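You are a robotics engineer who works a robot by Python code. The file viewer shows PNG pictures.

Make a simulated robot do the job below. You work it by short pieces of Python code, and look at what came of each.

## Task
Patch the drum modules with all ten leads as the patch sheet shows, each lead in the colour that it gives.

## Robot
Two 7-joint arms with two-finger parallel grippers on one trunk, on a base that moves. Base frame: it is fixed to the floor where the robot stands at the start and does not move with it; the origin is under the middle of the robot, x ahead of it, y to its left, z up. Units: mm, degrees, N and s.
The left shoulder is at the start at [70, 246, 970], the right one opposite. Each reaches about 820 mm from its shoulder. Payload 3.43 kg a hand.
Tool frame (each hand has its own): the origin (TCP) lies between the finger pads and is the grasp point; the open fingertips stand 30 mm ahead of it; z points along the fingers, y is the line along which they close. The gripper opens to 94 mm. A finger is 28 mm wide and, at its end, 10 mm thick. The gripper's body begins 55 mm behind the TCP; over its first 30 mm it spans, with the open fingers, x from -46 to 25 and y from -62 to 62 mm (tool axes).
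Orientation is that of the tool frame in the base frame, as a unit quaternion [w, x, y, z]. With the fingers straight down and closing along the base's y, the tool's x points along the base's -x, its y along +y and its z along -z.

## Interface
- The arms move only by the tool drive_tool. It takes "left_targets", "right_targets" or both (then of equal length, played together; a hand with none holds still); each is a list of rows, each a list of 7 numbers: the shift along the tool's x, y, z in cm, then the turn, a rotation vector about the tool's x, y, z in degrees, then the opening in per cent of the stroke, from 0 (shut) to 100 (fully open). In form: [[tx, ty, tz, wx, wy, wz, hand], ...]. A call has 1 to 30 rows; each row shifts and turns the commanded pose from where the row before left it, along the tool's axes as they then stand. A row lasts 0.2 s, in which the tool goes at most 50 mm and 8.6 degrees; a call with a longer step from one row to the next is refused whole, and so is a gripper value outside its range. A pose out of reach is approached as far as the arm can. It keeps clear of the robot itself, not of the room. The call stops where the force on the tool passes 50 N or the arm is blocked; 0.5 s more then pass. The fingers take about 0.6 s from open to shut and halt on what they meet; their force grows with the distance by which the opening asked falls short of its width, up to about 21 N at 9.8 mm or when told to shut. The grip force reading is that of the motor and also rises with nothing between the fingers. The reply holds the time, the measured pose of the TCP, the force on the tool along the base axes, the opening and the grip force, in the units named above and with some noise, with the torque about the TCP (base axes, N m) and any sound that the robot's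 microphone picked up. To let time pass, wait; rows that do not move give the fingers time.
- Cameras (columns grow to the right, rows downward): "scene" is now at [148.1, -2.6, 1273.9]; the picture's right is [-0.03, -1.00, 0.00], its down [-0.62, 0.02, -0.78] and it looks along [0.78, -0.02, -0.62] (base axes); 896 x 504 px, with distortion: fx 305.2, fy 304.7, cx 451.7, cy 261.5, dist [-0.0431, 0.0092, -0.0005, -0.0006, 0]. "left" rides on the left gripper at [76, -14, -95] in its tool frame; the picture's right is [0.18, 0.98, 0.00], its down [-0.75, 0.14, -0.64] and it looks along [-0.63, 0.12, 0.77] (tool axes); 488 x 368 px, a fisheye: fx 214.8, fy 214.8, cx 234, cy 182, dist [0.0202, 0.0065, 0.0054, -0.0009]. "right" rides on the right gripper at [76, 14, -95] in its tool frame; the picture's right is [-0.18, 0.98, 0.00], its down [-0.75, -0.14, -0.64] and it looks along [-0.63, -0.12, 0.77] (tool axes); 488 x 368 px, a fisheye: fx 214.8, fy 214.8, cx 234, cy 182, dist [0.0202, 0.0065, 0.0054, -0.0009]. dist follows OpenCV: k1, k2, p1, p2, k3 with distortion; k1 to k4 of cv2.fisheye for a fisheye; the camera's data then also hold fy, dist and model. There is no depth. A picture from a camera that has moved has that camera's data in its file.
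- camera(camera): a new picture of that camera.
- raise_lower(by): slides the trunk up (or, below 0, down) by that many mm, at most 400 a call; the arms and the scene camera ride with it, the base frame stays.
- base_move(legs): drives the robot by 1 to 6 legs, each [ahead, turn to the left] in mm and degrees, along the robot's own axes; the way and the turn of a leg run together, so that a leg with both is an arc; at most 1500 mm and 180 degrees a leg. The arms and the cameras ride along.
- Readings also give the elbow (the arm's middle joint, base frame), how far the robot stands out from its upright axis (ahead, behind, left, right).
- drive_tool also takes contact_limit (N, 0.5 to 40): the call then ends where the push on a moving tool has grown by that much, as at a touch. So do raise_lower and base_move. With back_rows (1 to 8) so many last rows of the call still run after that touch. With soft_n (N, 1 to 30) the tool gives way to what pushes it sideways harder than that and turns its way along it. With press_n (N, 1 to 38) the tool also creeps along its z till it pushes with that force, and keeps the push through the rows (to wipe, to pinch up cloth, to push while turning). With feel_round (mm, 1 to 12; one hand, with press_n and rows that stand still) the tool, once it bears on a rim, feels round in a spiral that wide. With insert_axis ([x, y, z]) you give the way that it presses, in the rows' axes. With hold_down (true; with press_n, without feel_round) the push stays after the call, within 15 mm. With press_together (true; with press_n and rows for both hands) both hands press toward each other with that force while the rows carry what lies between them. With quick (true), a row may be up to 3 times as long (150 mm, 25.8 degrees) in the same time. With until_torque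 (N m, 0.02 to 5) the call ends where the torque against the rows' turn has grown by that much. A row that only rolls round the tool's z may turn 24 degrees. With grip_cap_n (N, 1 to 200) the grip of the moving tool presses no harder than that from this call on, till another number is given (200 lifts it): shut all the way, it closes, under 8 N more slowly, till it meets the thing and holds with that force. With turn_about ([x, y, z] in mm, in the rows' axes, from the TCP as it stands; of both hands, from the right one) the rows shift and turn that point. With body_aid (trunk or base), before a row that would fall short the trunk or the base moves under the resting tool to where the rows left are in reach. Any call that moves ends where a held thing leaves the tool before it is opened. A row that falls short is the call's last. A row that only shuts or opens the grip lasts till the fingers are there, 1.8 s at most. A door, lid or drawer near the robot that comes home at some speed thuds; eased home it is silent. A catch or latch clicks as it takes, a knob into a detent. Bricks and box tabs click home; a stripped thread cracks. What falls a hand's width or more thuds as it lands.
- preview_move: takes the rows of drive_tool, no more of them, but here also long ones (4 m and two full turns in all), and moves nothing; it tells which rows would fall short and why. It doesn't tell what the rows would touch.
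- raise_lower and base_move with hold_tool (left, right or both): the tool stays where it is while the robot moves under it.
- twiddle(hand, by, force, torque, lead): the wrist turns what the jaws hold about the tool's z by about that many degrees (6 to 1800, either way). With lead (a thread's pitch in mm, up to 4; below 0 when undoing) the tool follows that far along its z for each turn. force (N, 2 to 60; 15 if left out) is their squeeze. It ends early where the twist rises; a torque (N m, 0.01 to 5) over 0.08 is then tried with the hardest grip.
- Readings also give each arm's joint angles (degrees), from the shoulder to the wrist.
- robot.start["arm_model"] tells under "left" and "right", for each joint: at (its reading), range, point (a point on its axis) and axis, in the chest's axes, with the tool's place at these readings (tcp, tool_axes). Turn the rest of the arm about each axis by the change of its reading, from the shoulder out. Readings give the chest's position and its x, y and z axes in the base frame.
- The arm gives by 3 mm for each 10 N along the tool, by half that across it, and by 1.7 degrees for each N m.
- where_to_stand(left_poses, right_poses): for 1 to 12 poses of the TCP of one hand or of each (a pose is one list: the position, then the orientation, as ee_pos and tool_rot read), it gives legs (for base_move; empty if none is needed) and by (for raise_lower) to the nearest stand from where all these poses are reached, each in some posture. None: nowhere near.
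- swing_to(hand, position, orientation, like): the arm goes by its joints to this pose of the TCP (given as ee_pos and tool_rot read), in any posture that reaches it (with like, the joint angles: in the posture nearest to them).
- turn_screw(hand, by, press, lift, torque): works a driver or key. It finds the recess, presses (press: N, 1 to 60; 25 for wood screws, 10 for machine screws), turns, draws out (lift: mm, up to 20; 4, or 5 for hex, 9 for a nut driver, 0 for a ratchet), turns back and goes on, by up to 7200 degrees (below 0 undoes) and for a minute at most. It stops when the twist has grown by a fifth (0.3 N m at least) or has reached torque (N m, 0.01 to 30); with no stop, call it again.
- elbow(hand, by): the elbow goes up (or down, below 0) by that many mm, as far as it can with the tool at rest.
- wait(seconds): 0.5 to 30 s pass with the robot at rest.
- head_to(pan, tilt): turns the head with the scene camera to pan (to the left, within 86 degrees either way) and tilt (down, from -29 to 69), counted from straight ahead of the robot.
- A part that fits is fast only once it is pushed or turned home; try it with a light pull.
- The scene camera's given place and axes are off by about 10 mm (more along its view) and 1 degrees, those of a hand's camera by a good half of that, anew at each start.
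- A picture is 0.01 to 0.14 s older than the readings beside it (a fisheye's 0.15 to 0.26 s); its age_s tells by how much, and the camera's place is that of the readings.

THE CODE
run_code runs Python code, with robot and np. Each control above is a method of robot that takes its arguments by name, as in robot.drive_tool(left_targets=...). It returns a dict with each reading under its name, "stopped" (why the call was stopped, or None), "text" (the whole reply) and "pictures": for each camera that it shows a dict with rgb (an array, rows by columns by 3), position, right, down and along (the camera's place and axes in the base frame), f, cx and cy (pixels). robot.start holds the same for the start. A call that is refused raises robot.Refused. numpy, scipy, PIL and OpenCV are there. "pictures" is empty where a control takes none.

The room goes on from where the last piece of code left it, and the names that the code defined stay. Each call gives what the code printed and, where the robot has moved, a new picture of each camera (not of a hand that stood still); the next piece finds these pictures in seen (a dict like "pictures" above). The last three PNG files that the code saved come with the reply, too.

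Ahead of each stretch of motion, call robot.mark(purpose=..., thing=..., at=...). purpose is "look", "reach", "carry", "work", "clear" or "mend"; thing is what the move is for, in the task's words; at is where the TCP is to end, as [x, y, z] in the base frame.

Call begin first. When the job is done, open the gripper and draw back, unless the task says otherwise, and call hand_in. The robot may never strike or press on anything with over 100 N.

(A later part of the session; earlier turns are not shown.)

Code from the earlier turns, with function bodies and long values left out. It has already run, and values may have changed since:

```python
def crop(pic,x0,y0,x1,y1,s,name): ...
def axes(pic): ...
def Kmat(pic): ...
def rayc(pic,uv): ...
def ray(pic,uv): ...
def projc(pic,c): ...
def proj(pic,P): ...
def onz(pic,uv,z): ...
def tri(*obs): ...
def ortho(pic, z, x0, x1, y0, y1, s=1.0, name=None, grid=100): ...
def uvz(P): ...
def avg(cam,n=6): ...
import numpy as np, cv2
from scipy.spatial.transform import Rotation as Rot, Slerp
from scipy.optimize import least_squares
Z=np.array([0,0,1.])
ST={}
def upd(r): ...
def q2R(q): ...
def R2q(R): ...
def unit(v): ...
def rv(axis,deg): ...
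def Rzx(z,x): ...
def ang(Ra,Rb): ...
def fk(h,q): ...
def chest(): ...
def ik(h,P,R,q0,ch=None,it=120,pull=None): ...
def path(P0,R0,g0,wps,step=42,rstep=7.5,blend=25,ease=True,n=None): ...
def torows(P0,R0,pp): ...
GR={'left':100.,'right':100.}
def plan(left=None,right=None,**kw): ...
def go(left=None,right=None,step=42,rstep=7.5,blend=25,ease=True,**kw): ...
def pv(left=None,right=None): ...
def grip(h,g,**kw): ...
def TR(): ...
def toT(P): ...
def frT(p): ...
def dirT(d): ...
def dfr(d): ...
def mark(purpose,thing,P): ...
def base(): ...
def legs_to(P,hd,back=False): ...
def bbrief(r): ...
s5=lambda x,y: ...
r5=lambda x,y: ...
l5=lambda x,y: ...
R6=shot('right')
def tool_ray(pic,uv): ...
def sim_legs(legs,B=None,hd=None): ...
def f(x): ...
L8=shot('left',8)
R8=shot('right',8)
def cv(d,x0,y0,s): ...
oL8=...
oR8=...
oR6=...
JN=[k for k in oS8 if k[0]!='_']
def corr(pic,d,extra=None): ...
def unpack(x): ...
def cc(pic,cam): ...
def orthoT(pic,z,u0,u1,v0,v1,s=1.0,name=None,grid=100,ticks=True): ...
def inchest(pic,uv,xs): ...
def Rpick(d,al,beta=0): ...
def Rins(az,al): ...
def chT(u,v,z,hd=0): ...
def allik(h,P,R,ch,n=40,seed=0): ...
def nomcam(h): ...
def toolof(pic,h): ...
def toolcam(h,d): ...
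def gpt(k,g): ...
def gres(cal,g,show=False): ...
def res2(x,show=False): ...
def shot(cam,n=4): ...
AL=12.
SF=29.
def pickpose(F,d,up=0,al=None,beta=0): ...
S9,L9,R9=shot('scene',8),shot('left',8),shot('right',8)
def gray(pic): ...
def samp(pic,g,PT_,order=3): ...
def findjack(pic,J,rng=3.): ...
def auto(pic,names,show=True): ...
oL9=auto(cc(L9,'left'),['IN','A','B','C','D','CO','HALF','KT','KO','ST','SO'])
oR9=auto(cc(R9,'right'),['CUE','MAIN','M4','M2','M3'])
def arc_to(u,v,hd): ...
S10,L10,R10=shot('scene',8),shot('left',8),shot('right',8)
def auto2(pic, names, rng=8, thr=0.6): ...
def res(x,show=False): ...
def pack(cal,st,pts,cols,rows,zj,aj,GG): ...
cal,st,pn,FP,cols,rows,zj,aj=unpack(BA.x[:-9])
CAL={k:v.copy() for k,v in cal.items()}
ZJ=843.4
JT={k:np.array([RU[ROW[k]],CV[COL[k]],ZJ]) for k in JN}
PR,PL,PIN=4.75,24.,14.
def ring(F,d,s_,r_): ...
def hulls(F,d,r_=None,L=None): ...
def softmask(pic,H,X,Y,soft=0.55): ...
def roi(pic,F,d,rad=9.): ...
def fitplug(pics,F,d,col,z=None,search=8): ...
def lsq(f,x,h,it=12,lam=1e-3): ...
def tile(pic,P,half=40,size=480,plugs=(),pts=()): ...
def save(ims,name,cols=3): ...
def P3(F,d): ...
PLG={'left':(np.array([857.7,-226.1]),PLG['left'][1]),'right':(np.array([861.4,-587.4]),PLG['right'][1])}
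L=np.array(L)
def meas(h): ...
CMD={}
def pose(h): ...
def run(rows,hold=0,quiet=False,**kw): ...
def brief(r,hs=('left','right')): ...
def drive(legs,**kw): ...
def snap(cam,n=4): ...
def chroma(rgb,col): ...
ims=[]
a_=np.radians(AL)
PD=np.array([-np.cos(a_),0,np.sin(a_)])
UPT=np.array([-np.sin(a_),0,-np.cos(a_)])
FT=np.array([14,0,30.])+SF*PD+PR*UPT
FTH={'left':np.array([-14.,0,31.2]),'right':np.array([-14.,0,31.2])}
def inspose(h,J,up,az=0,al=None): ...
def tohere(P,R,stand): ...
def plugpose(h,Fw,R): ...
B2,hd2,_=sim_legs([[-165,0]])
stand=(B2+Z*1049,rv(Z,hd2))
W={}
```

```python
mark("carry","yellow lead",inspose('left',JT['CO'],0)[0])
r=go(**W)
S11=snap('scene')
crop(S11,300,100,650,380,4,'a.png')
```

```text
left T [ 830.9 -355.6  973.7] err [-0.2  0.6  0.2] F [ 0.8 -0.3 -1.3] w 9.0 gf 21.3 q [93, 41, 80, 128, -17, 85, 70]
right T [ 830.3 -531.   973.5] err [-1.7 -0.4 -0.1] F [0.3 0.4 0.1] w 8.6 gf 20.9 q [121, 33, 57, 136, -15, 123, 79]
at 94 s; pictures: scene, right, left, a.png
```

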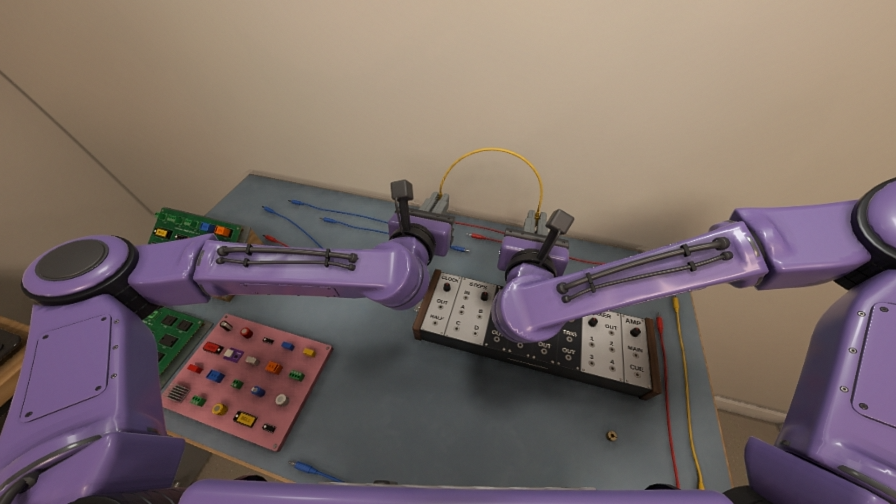

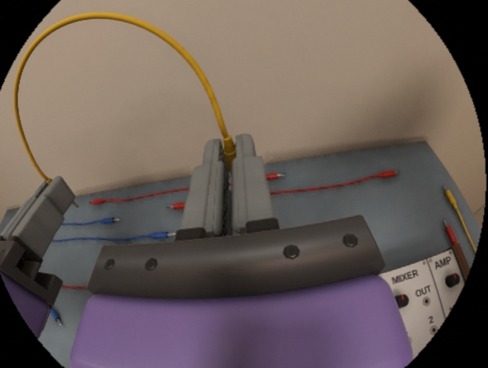

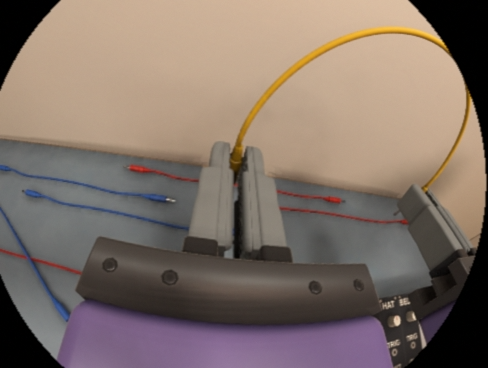

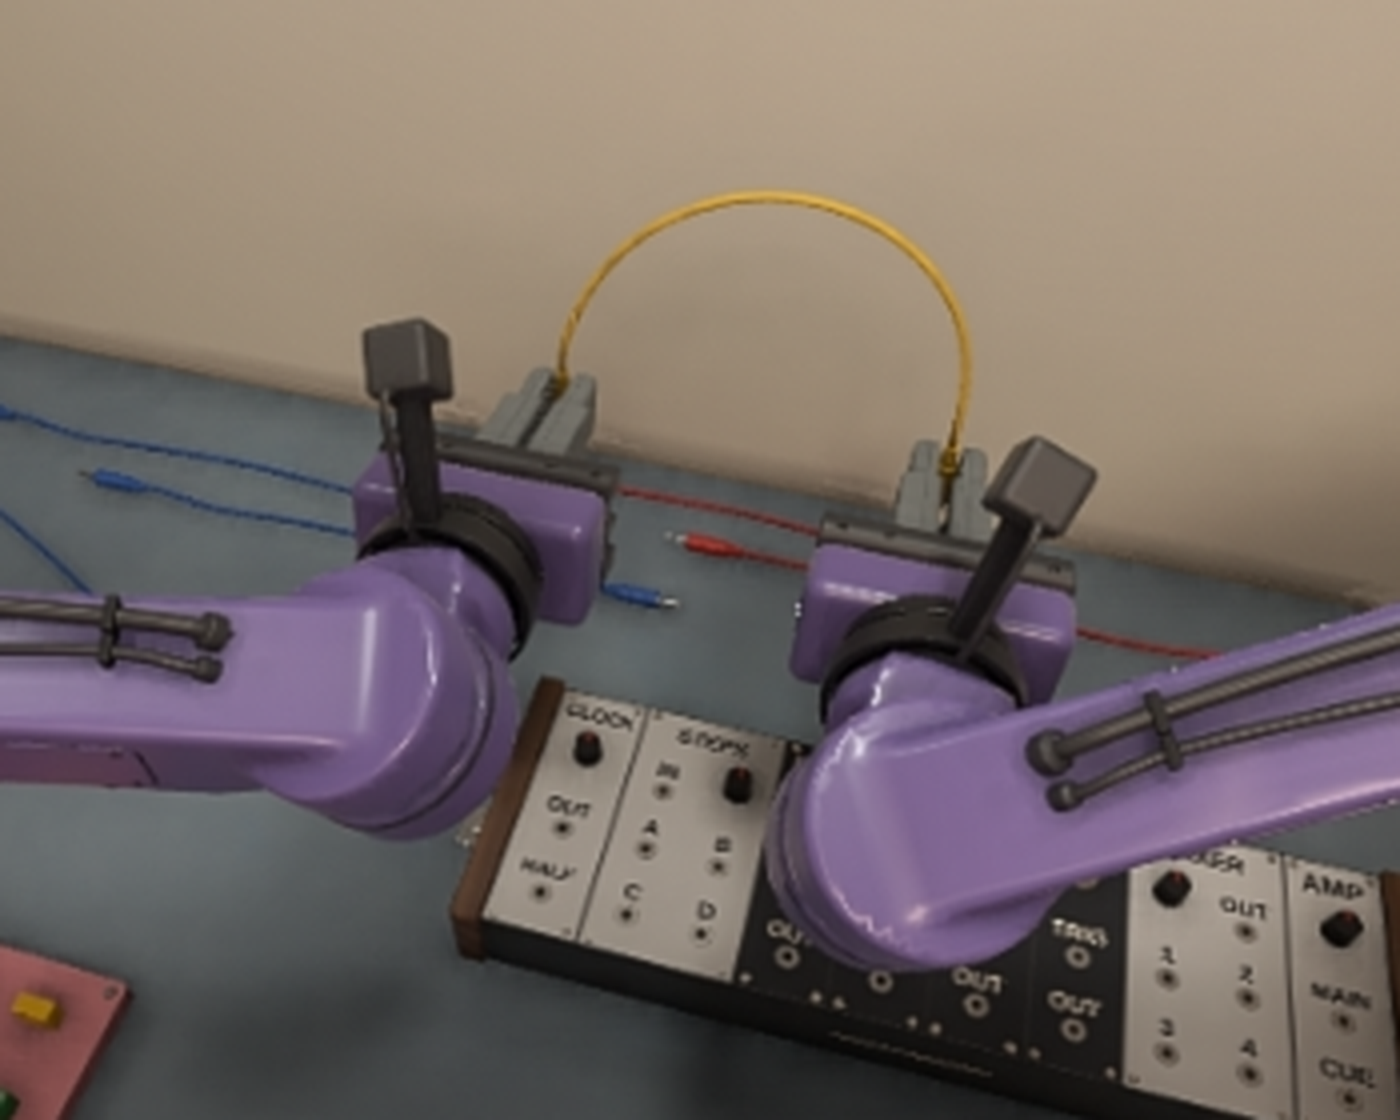

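```python
r=drive([[-165,0]])
S12,L12,R12=snap('scene',6),snap('left',6),snap('right',6)
def held(h):
    P,R=pose(h); return P+R@FTH[h],R@PD
ims=[tile(R12,held('left')[0],25,500,[held('left')]),tile(L12,held('right')[0],25,500,[held('right')]),tile(R12,held('left')[0],25,500),tile(L12,held('right')[0],25,500)]
save(ims,'a.png',2)
```

```text
base T [ 159.5 -568.1    0. ] hd 14.4 chest z 1048.7 out [572.0, 272.0, 480.0, 460.0]
left T [ 674.1 -397.3  973.2] err [] F [ 0.8 -0.4  0.8] w 9.0 gf 21.2 q [92, 41, 81, 128, -17, 85, 69]
right T [ 672.8 -571.6  973.7] err [] F [ 0.5 -0.1  0.3] w 8.6 gf 20.5 q [120, 34, 57, 136, -16, 123, 78]
at 96 s; pictures: scene, right, left, a.png
```

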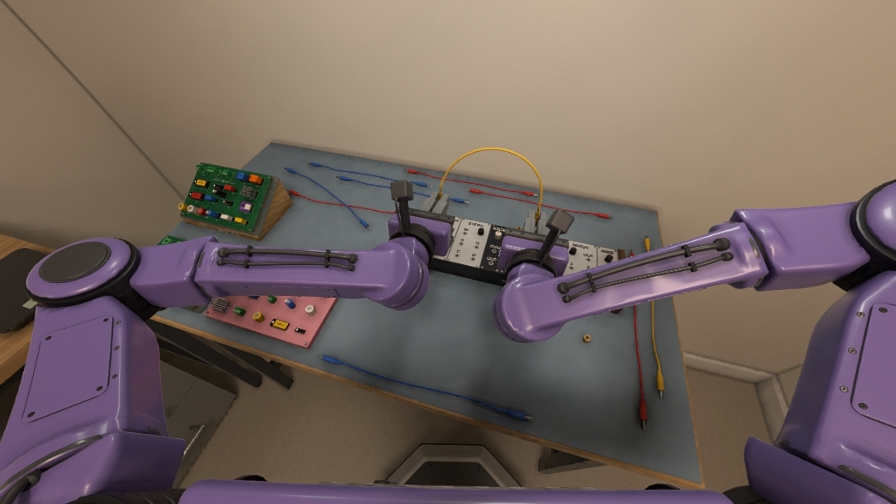

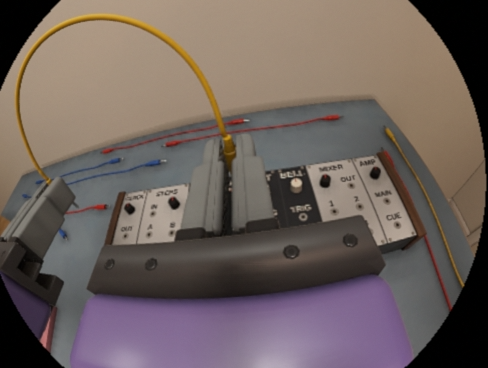

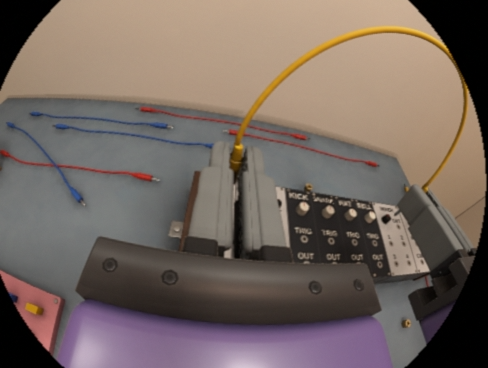

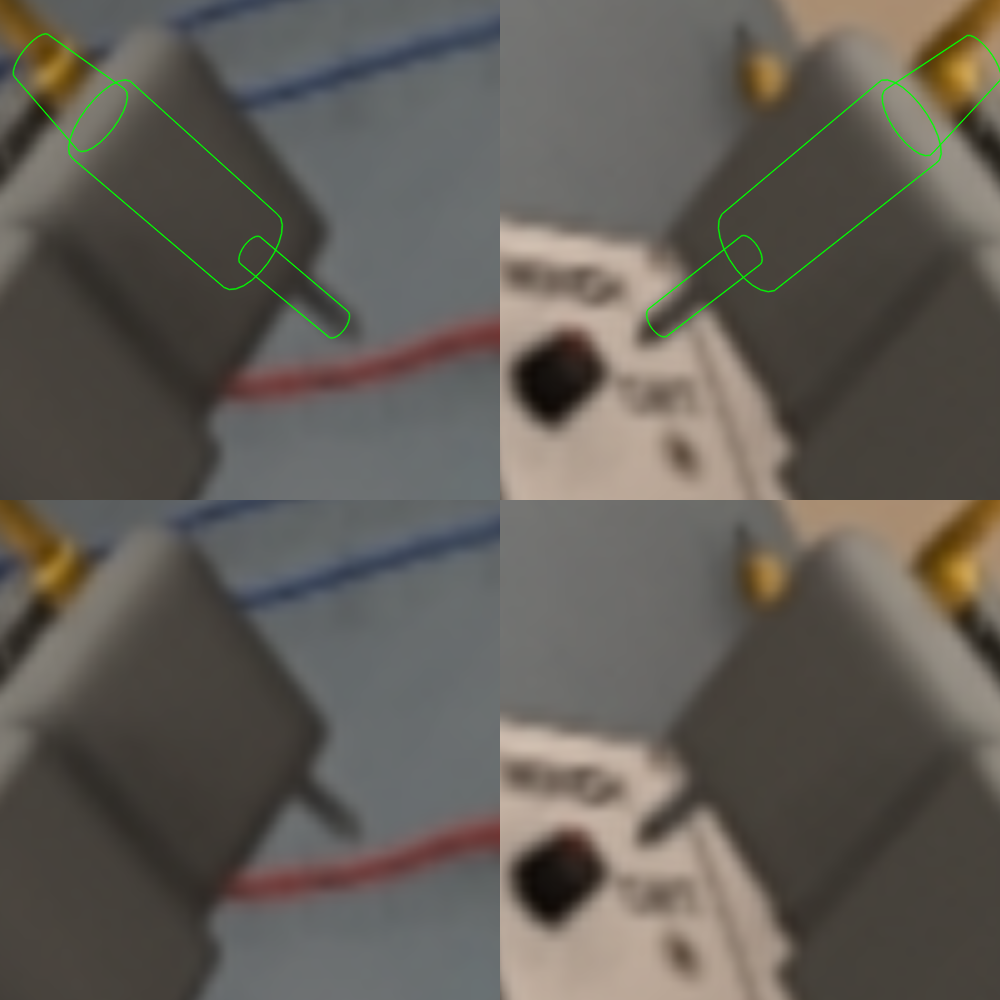

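```python
FTH={'left':FT.copy(),'right':FT.copy()}
def pnp(pic,X,uv,sp=8.,sr=0.35,spx=0.2):
    """correct the picture's pose from table points X seen at uv"""
    X=frT(np.array(X)); uv=np.array(uv); c=X.mean(0); A=axes(pic)
    def mk(d):
        q=dict(pic); Rr=Rot.from_rotvec(np.radians(d[3:])).as_matrix(); q['position']=c+Rr@(pic['position']-c)+d[:3]; q['right'],q['down'],q['along']=A@Rr.T
        if 'P' in pic: q['P']=c+Rr@(pic['P']-c)+d[:3]; q['R']=Rr@pic['R']
        return q
    w=np.ones(len(X)); d=np.zeros(6)
    for it in range(4):
        f=lambda d:np.r_[((proj(mk(d),X)-uv)*w[:,None]).ravel()/spx,d[:2]/sp,d[2]/1.5,d[3:5]/sr,d[5]/1.0]
        o=least_squares(f,d); d=o.x; e=np.linalg.norm(proj(mk(d),X)-uv,axis=1); w=1/np.sqrt(1+(e/(0.5 if it else 1.5))**4)
    q=mk(d); q['d']=np.r_[dirT(d[:3]),dirT(d[3:])]; q['n']=int((e<0.8).sum()); q['rms']=float(np.sqrt((e[e<0.8]**2).mean())) if q['n'] else 9; q['cov']=np.linalg.inv(o.jac.T@o.jac); return q
def regj(pic,names,rng=8):
    o=auto2(pic,names,rng,0.55); q=pnp(pic,[JT[k] for k in o],list(o.values())); print(q['d'],q['n'],round(q['rms'],2)); return q
V={}
V['L8']=regj(cc(L8,'left'),[k for k in oL8 if k[0]!='_']); V['R8']=regj(cc(R8,'right'),[k for k in oR8 if k[0]!='_']); V['L9']=regj(cc(L9,'left'),list(oL9)); V['R9']=regj(cc(R9,'right'),list(oR9))
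V['R6']=regj(corr(R6,CAL['right'],st[5]),[k for k in oR6 if k[0]!='_']); V['S10']=regj(cc(S10,'scene'),JN)
V['L12']=regj(L12,['KT','ST','HT','BT','HO','BO','M1','M2','M3','M4']); V['R12']=regj(R12,['CO','IN','A','B','BT','M1','M2','MO','MAIN','CUE'])
ims=[orthoT(V[k],ZJ-1,645,790,-790,-350,1.75,None,grid=0) for k in V]
save(ims,'a.png',2)
```

```text
shift (np.float64(1.0), np.float64(-1.0)) 21 of 21
[-0.33  0.47 -0.51 -0.16  0.04 -0.04] 21 0.09
shift (np.float64(-1.0), np.float64(0.0)) 17 of 21
[ 0.92  0.75 -0.3  -0.06 -0.07 -0.06] 17 0.07
shift (np.float64(1.0), np.float64(3.0)) 11 of 11
[-1.2  -2.26 -0.66 -0.02 -0.    0.13] 11 0.04
shift (np.float64(0.0), np.float64(1.0)) 5 of 5
[ 0.31 -0.63  0.42  0.    0.    0.1 ] 5 0.02
shift (np.float64(-1.0), np.float64(1.0)) 12 of 18
[ 0.9  -1.43  1.06  0.06  0.03 -0.15] 12 0.12
shift (np.float64(-2.0), np.float64(-3.0)) 22 of 22
[ 1.85  3.13 -0.34 -0.02 -0.14  0.37] 22 0.06
shift (np.float64(5.0), np.float64(-2.0)) 9 of 10
[-4.55  0.97 -0.8   0.06 -0.12  0.45] 9 0.07
shift (np.float64(5.0), np.float64(0.0)) 10 of 10
[-5.07 -0.08 -1.   -0.07 -0.14  0.27] 10 0.05
at 96 s; pictures: a.png
```

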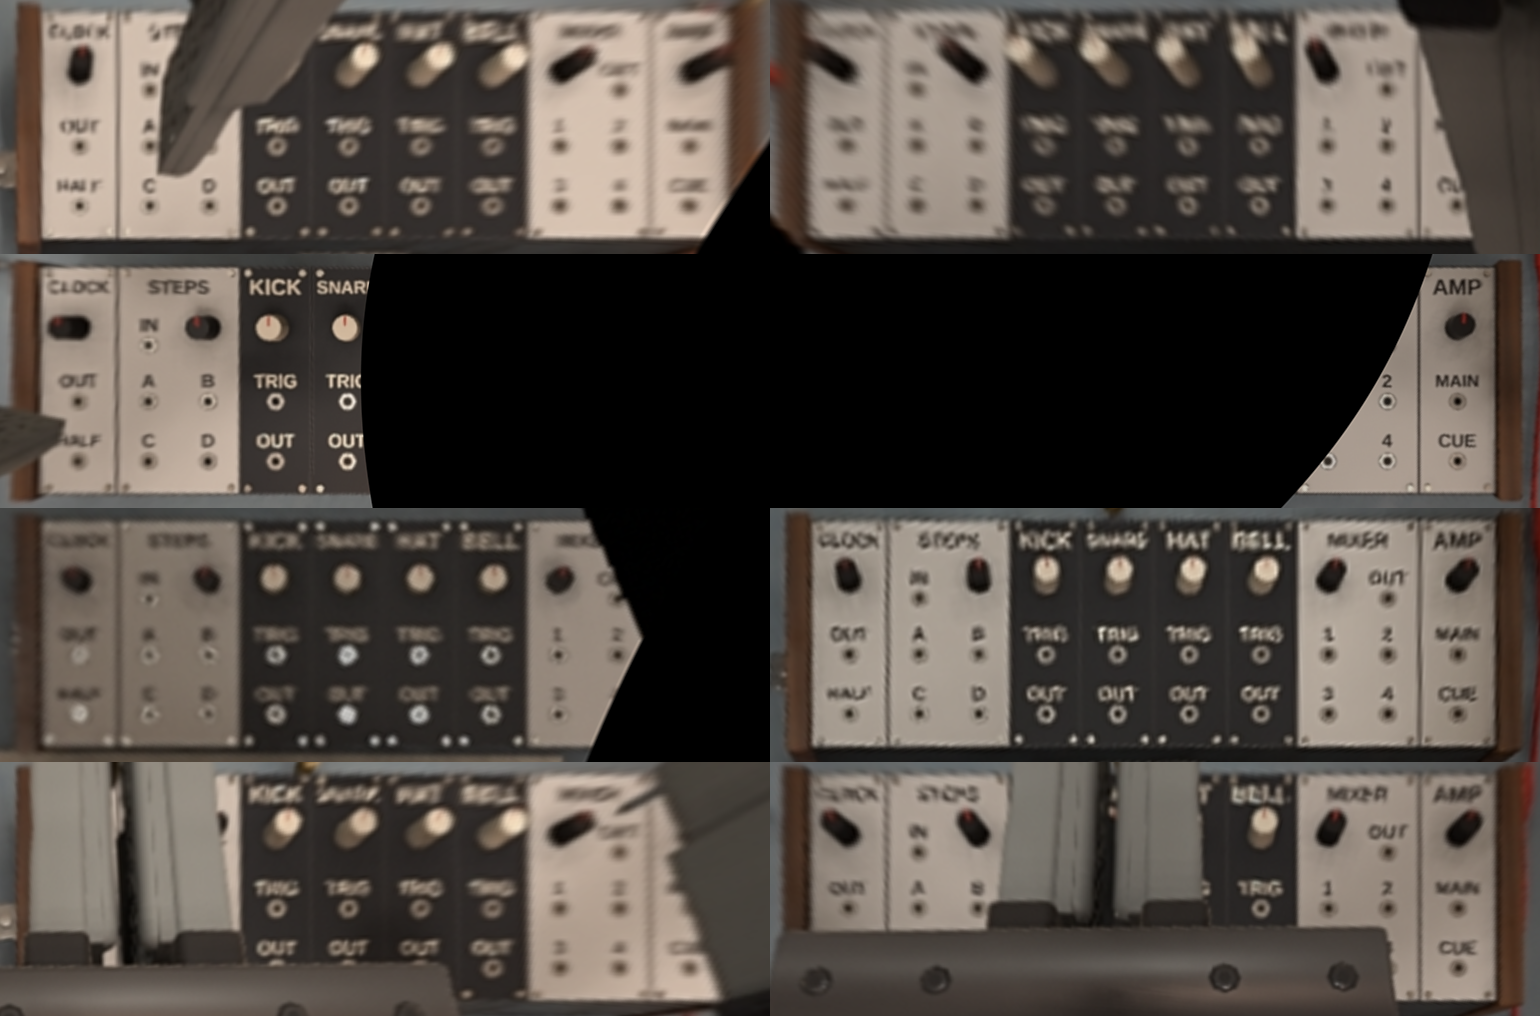

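```python
OFF={k:(np.eye(3),np.zeros(3)) for k in('left','right','scene')}
_meas=meas
def meas(h):
    P,R=_meas(h); Ro,t=OFF[h]; return Ro@P+t,Ro@R
def adopt(h,q):
    P,R=pose(h); Rd=q['R']@R.T; td=q['P']-Rd@P; Ro,t=OFF[h]; OFF[h]=(Rd@Ro,Rd@t+td); CMD[h]=(q['P'],q['R'])
def snap(cam,n=4):
    q=avg(cam,n)
    if cam!='scene':
        P,R=pose(cam); t,A=nomcam(cam); q['position']=P+R@t; q['right'],q['down'],q['along']=A@R.T; q['P'],q['R']=P,R
    else:
        Ro,t=OFF['scene']; q['position']=Ro@q['position']+t; q['right'],q['down'],q['along']=axes(q)@Ro.T
    return cc(q,cam)
adopt('left',V['L12']); adopt('right',V['R12'])
mark("carry","yellow lead into CLOCK OUT",inspose('left',JT['CO'],0)[0])
W=dict(left=[(*inspose('left',JT['CO'],22),0)],right=[(*inspose('right',JT['CO']+[0,-140,0],40),0)])
r=go(**W,step=30)
L13,R13=snap('left',6),snap('right',6)
L13v=regj(L13,['A','B','IN','C','D','KT','KO']); R13v=regj(R13,['A','B','IN','KT','HT','BT','M1','M2','MO'])
for h,q in(('left',L13v),('right',R13v)): print(h,'plug front seen at',toT(q['P']+q['R']@FTH[h]),dirT(q['R']@PD))
hl=(L13v['P']+L13v['R']@FT,L13v['R']@PD)
save([tile(R13v,frT(JT['CO']+[0,0,6]),30,700,[hl],[frT(JT['CO'])]),tile(R13v,frT(JT['CO']+[0,0,6]),30,700)],'a.png')
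```

```text
left T [ 678.9 -394.9  887. ] err [0.5 0.9 0.2] F [ 0.5 -0.  -0.4] w 9.0 gf 20.6 q [84, 38, 75, 121, -30, 81, 77]
right T [ 678.8 -535.8  905.6] err [ 0.4 -1.4  1.7] F [-0.3  0.4 -0.3] w 8.6 gf 20.4 q [111, 22, 54, 125, -21, 125, 84]
shift (np.float64(-3.0), np.float64(0.0)) 5 of 7
[ 1.56  1.92  2.9  -0.11 -0.12  0.15] 5 0.06
shift (np.float64(-3.0), np.float64(1.0)) 8 of 9
[ 1.37 -0.29  2.47 -0.07 -0.03 -0.15] 8 0.06
left plug front seen at [ 707.71 -392.9   868.28] [ 0. -0. -1.]
right plug front seen at [ 707.75 -536.07  886.46] [-0. -0. -1.]
at 97 s; pictures: scene, right, left, a.png
```

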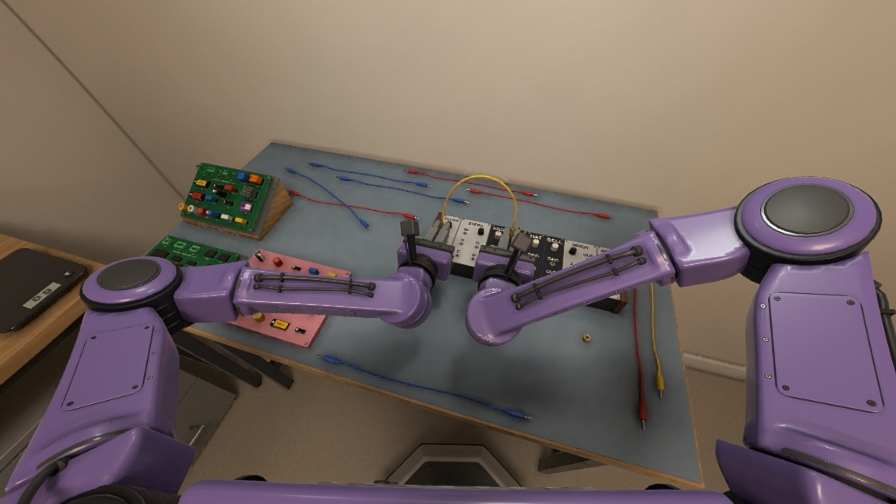

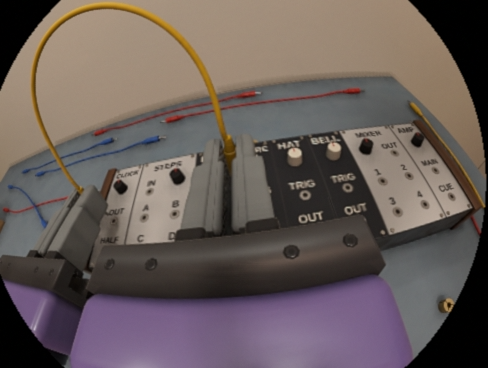

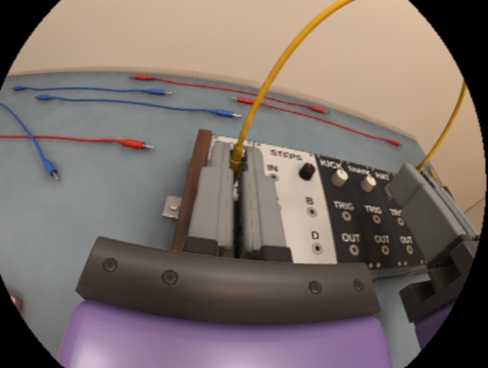

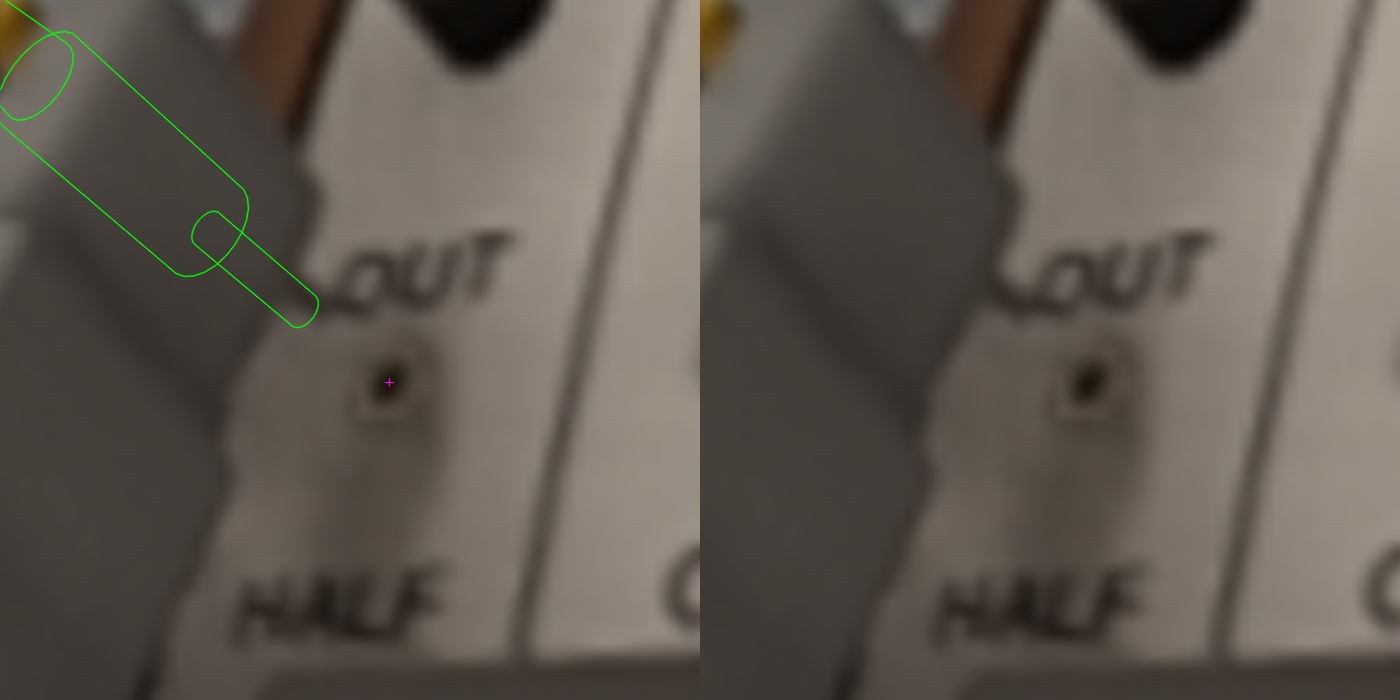

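```python
adopt('left',L13v); adopt('right',R13v)
def hgt(h,J): P,R=pose(h); return toT(P+R@FTH[h])-np.array(J)
h='left'; J=JT['CO']+[-0.5,0.3,0]
mark("work","yellow lead into CLOCK OUT",inspose(h,J,0)[0])
pp=[(*inspose(h,J,u_),0) for u_ in [21,18]+list(np.arange(16.5,-2,-1.5))]
r=run({h:torows(*pose(h),pp)},contact_limit=6); print(hgt(h,JT['CO'])); print(r['text'][-300:])
R14=snap('right',4); q=regj(R14,['A','B','IN','KT','HT','BT','M1','M2','MO'],3)
save([tile(q,frT(JT['CO']+[0,0,6]),30,700,[held('left')],[frT(JT['CO'])]),tile(q,frT(JT['CO']+[0,0,6]),30,700)],'a.png')
```

```text
STOPPED: stopped in row 10 (left hand): the force on the tool changed by as much as was asked; the commanded pose now l
left T [ 677.1 -394.2  876.8] err [-1.1  0.8 13.4] F [-0.6  2.4  1.8] w 9.0 gf 20.9 q [82, 38, 73, 120, -33, 82, 78]
[-1.31  1.24 12.18]
.0, -442.1, 1048.8]
chest axes: [[0.7657, 0.6431, 0.0001], [-0.6431, 0.7657, -0.0005], [-0.0003, 0.0003, 1.0]]
head pan, tilt: [0.0, 52.0]
stopped in row 10 (left hand): the force on the tool changed by as much as was asked; the commanded pose now lies on the row's line, as far along as the tool got
shift (np.float64(2.0), np.float64(-2.0)) 8 of 9
[-0.26  1.31 -2.09  0.02 -0.01  0.1 ] 8 0.05
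at 99 s; pictures: scene, left, a.png
```

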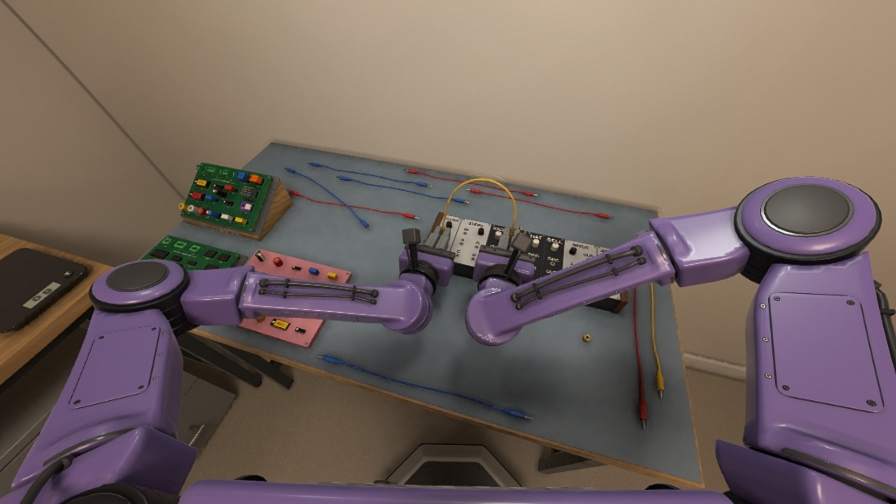

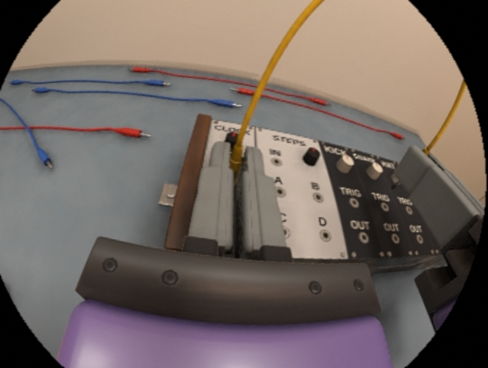

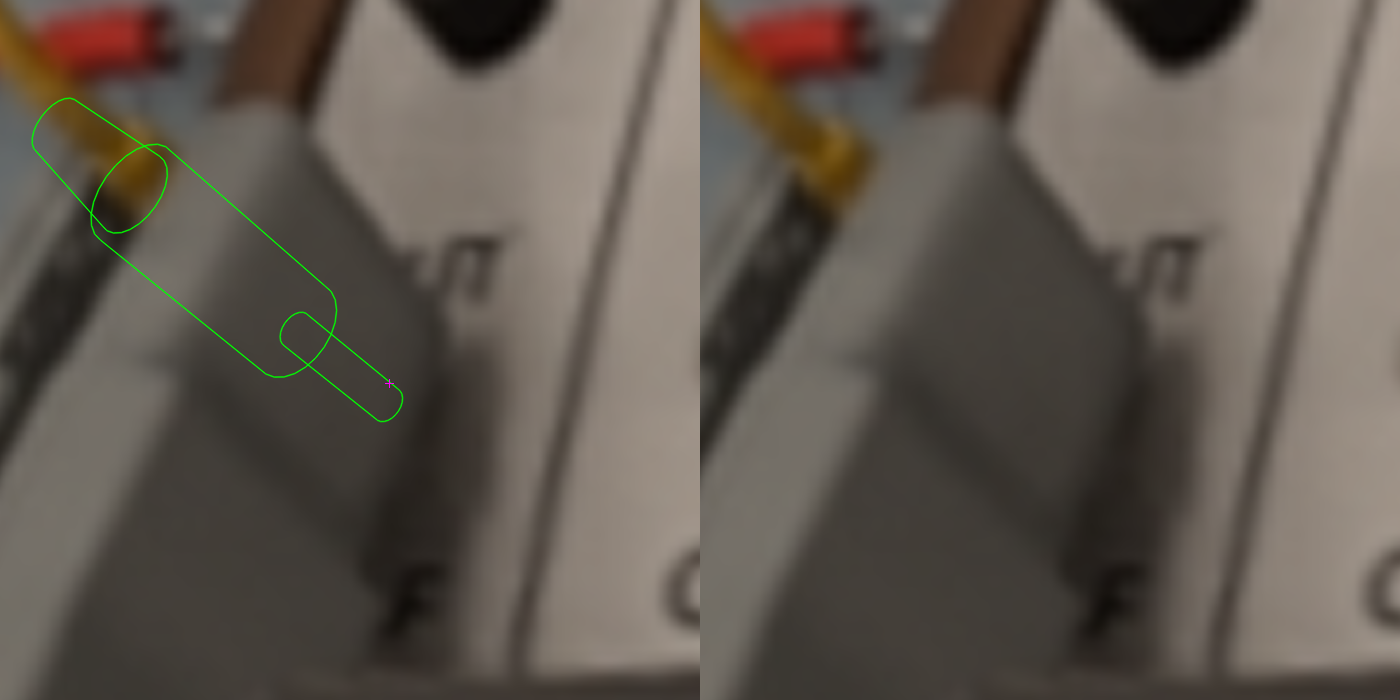

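```python
r=upd(robot.wait(seconds=0.5)); print(dirT(ST['left_force']),ST['left_wrist_torque'])
L14=snap('left',4); q=regj(L14,['A','B','IN','C','D','KT','KO','ST','SO'],4); adopt('left',q); print(hgt('left',JT['CO']),dirT(q['R']@PD)*57.3)
R14=snap('right',4); q=regj(R14,['A','B','IN','KT','HT','BT','M1','M2','MO'],3); adopt('right',q)
save([tile(q,frT(JT['CO']+[0,0,6]),30,700,[held('left')],[frT(JT['CO'])]),tile(L14,held('left')[0],30,700,[held('left')])],'a.png')
```

```text
[-0.58  2.49  0.6 ] [0.1, 0.02, 0.09]
shift (np.float64(3.0), np.float64(-2.0)) 9 of 9
[-0.52 -1.41 -4.13  0.    0.16 -0.09] 8 0.07
[-1.64 -0.18  8.03] [  0.51   0.18 -57.3 ]
shift (np.float64(1.0), np.float64(-2.0)) 8 of 9
[-0.31  1.46 -1.87  0.01 -0.03  0.11] 8 0.05
at 100 s; pictures: scene, a.png
```

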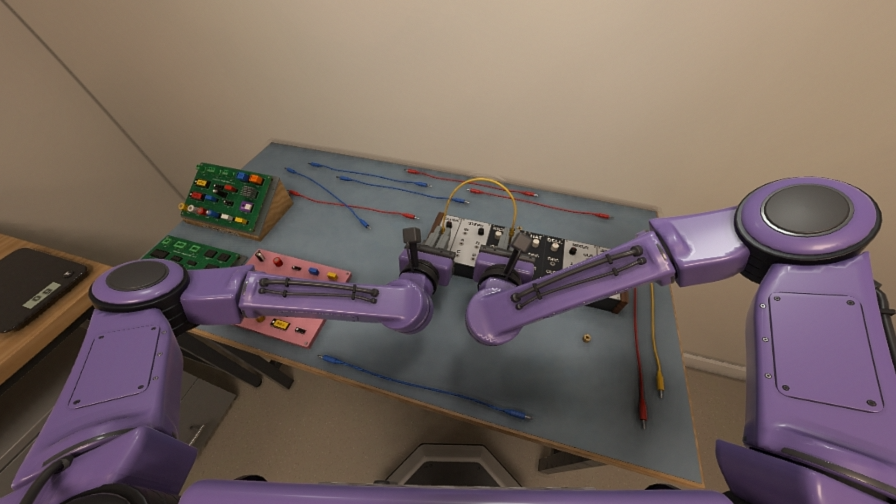

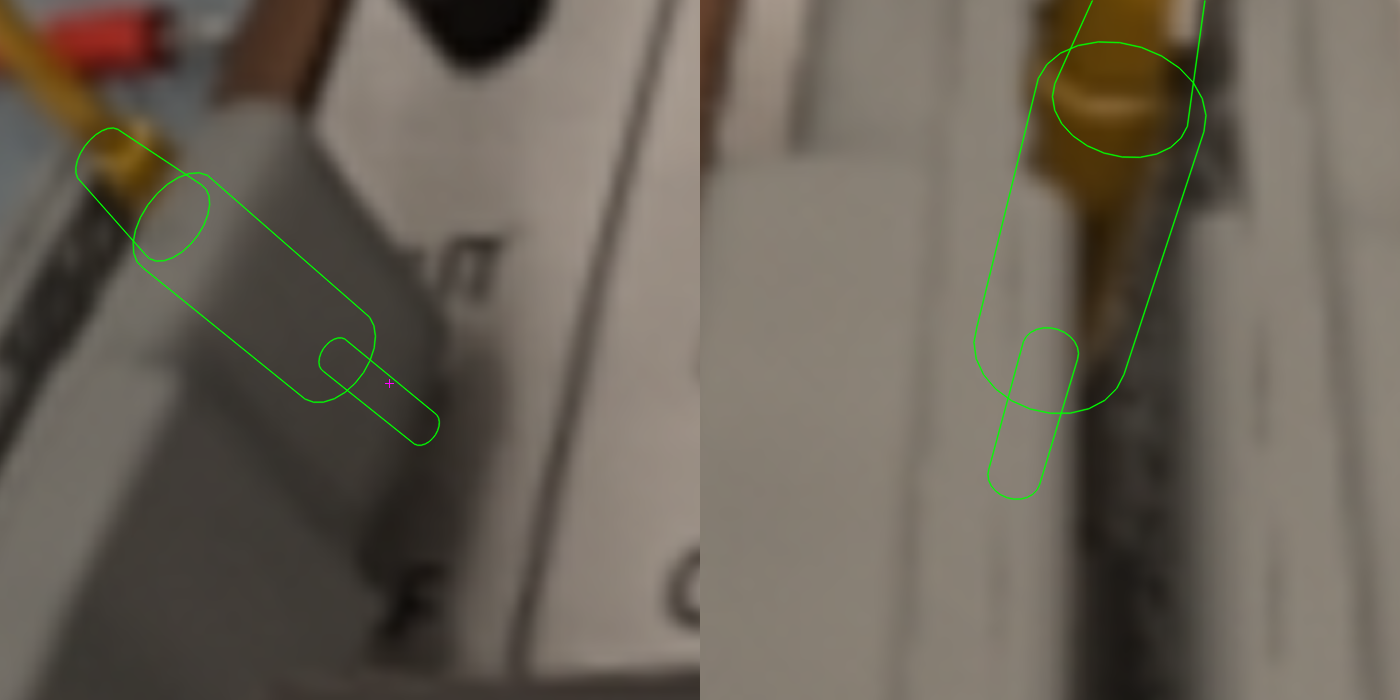

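```python
h='left'; P,R=pose(h)
pp=[(P+dfr([0,0.5,0])-Z*k*1.0,R,0) for k in range(1,13)]
r=run({h:torows(P,R,pp)},contact_limit=14); print(hgt(h,JT['CO']))
r=upd(robot.wait(seconds=0.5)); print(dirT(ST['left_force']),ST['left_wrist_torque'],r['text'][-200:])
L15=snap('left',4); q=regj(L15,['A','B','IN','C','D','KT','KO','ST','SO'],4); adopt('left',q); print(hgt('left',JT['CO']),dirT(q['R']@PD)*57.3)
R15=snap('right',4)
save([tile(R15,frT(JT['CO']+[0,0,10]),30,700,[held('left')],[frT(JT['CO'])]),tile(q,held('left')[0],30,700,[held('left')])],'a.png')
```

```text
left T [ 676.7 -396.4  867.2] err [-0.1 -1.3  6.5] F [-0.6  4.7 14.5] w 9.0 gf 21.1 q [82, 37, 73, 120, -35, 82, 79]
  | heard: snap
[-1.58 -0.88  2.78]
[-0.51  3.57 15.  ] [0.22, -0.26, 0.13] stands out: [579.0, 272.0, 469.0, 405.0]
chest position: [390.7, -442.0, 1049.6]
chest axes: [[0.7656, 0.6433, 0.0015], [-0.6433, 0.7656, -0.0006], [-0.0016, -0.0005, 1.0]]
head pan, tilt: [0.0, 52.0]
shift (np.float64(0.0), np.float64(-1.0)) 9 of 9
[-0.25  0.64 -0.03 -0.01 -0.17 -0.05] 9 0.06
[-1.76 -0.24  2.77] [  1.18   0.26 -57.29]
at 103 s; pictures: scene, left, a.png
```

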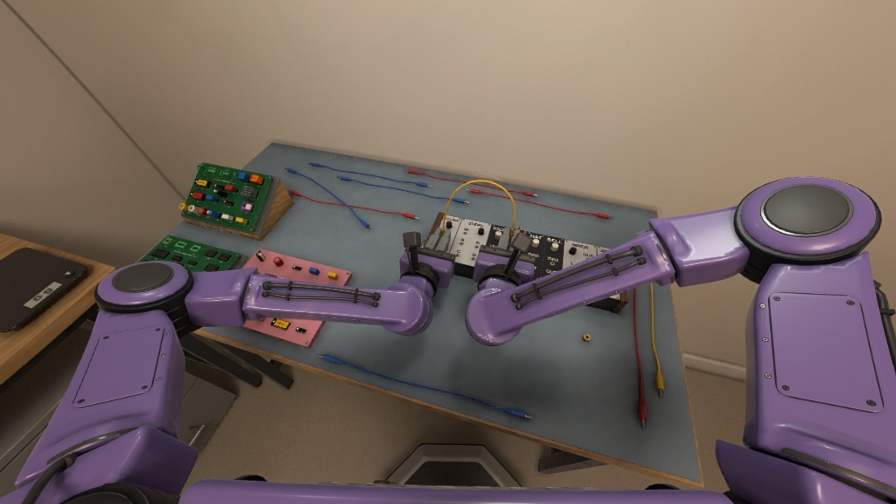

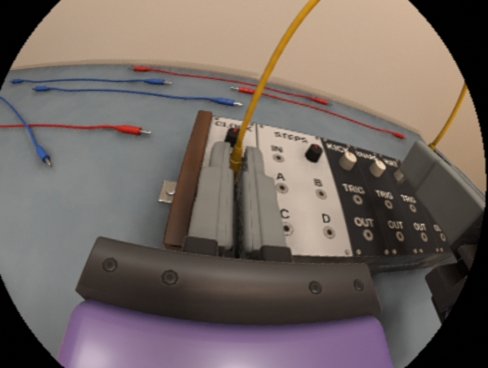

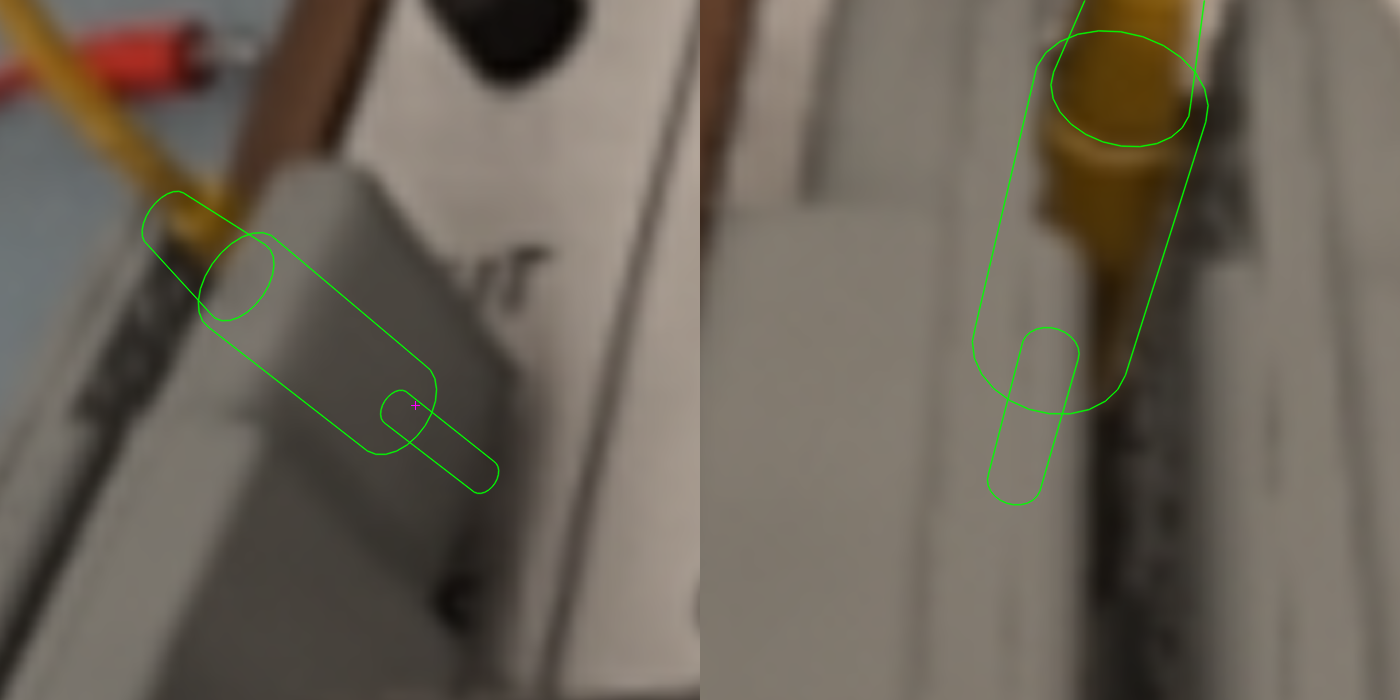

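```python
h='left'; P,R=pose(h)
Pl,Rl=inspose('left',JT['IN']+[-25,150,0],45)
mark("clear","yellow lead",Pl)
run({h:torows(P,R,[(P+1.5*Z,R,20)])},quiet=True)
P,R=pose(h)
r=go(left=[(P-30*R[:,2],R,20),(P-30*R[:,2]+dfr([0,45,15]),R,20),(Pl,Rl,20)],step=30,blend=8)
R16=snap('right',4)
mark("carry","yellow lead into STEPS IN",inspose('right',JT['IN'],0)[0])
r=go(right=[(*inspose('right',JT['IN']+[-12,-10,0],42),0),(*inspose('right',JT['IN']+[-1.3,0,0],24),0)],step=30,blend=10,hold=2)
L17,R17=snap('left',6),snap('right',6)
R17v=regj(R17,['KT','ST','HT','BT','B','MO','M1'],4); adopt('right',R17v); print(hgt('right',JT['IN']))
L17v=regj(L17,['HALF','A','B','C','D','KT','KO','ST'],4)
pl=lambda k:(frT(JT[k]),-Z)
save([tile(R16,frT(JT['CO']+[0,0,10]),25,500,[pl('CO')]),tile(R16,frT(JT['CO']+[0,0,10]),25,500),tile(L17v,frT(JT['CO']+[0,0,10]),25,500),tile(L17v,frT(JT['IN']+[0,0,10]),25,500,[held('right')],[frT(JT['IN'])]),tile(L17v,frT(JT['IN']+[0,0,10]),25,500)],'a.png')
```

```text
left T [ 686.4 -283.9  910. ] err [1.9 3.2 0.1] F [0.5 0.6 0.1] w 19.1 gf 0.1 q [89, 57, 74, 123, -21, 58, 82]
right T [ 709.8 -435.7  889.4] err [ 1.2 -1.3  1.2] F [-0.1 -0.4 -0.1] w 8.6 gf 20.6 q [101, 8, 61, 102, -16, 119, 82]
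shift (np.float64(0.0), np.float64(0.0)) 7 of 7
[-0.17 -0.18  0.   -0.03  0.01 -0.08] 7 0.09
[-0.75 -0.76 24.38]
shift (np.float64(-2.0), np.float64(-1.0)) 4 of 8
[ 1.81  0.69 -0.57  0.15  0.03  0.07] 3 0.03
at 108 s; pictures: scene, right, left, a.png
```

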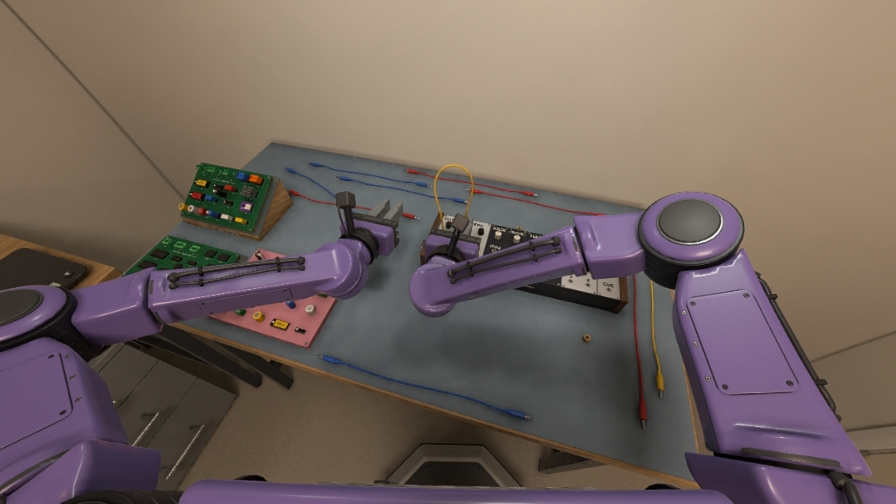

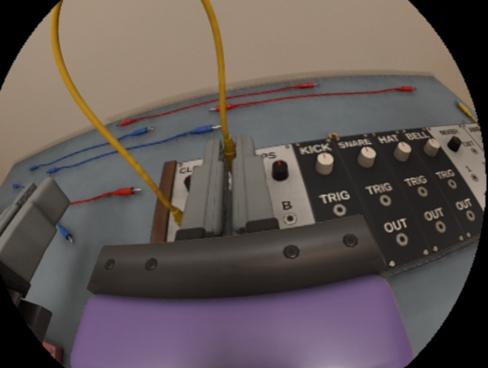

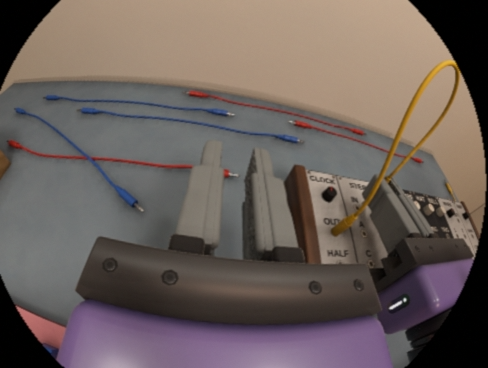

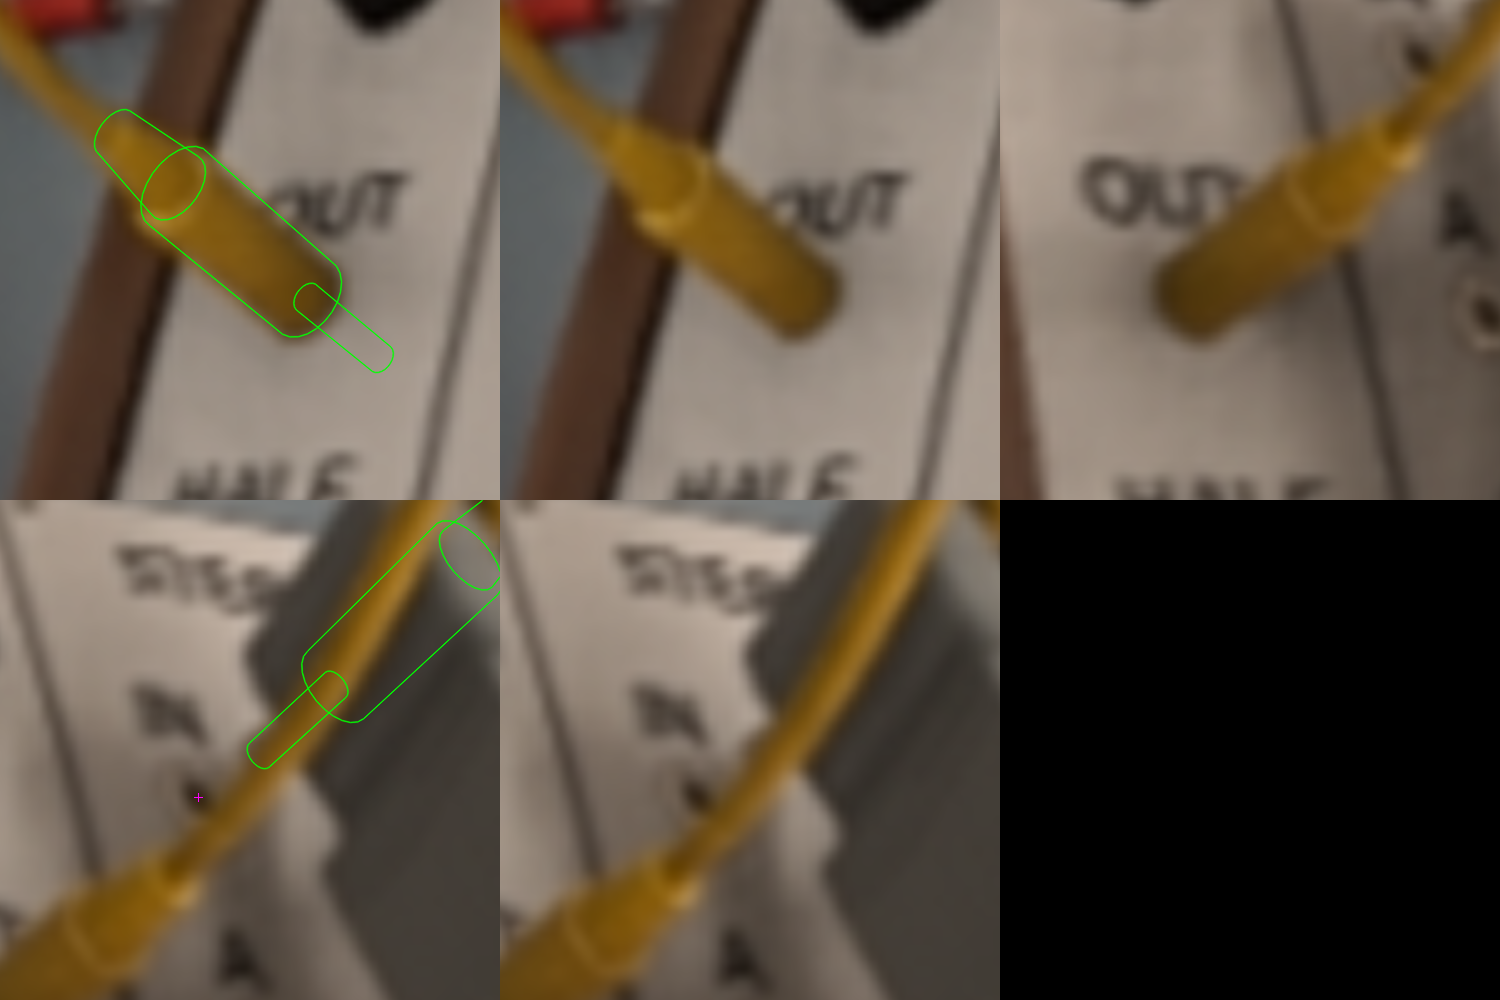

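```python
def push(h,k,bias=(-1.3,0),lim=13,bottom=-3.5,az=0):
    J=JT[k]+[bias[0],bias[1],0]; h0=hgt(h,JT[k])[2]
    us=[u_ for u_ in [21,18.5] if u_<h0-1]+[u_ for u_ in np.arange(17,bottom-.1,-1.5) if u_<h0-.5]
    r=run({h:torows(*pose(h),[(*inspose(h,J,u_,az),0) for u_ in us])},contact_limit=lim,hold=1)
    print('   height',hgt(h,JT[k]).round(1),'torque',dirT(ST[h+'_wrist_torque'])); return r
mark("work","yellow lead into STEPS IN",inspose('right',JT['IN'],0)[0])
r=push('right','IN')
R18=snap('right',4); q=regj(R18,['KT','ST','HT','BT','B','MO','M1'],4); adopt('right',q); print(hgt('right',JT['IN']))
```

```text
right T [ 709.3 -436.   867. ] err [ 0.  -0.8  4.6] F [ 2.6 -0.6 11.8] w 8.6 gf 20.8 q [99, 6, 58, 100, -19, 119, 84]
  | heard: snap
   height [-0.9 -0.9  2.6] torque [-0.05 -0.4  -0.03]
shift (np.float64(0.0), np.float64(-1.0)) 5 of 7
[ 0.33  0.54 -0.19  0.03 -0.    0.19] 5 0.05
[-0.98 -0.26  2.43]
at 111 s; pictures: scene, right
```

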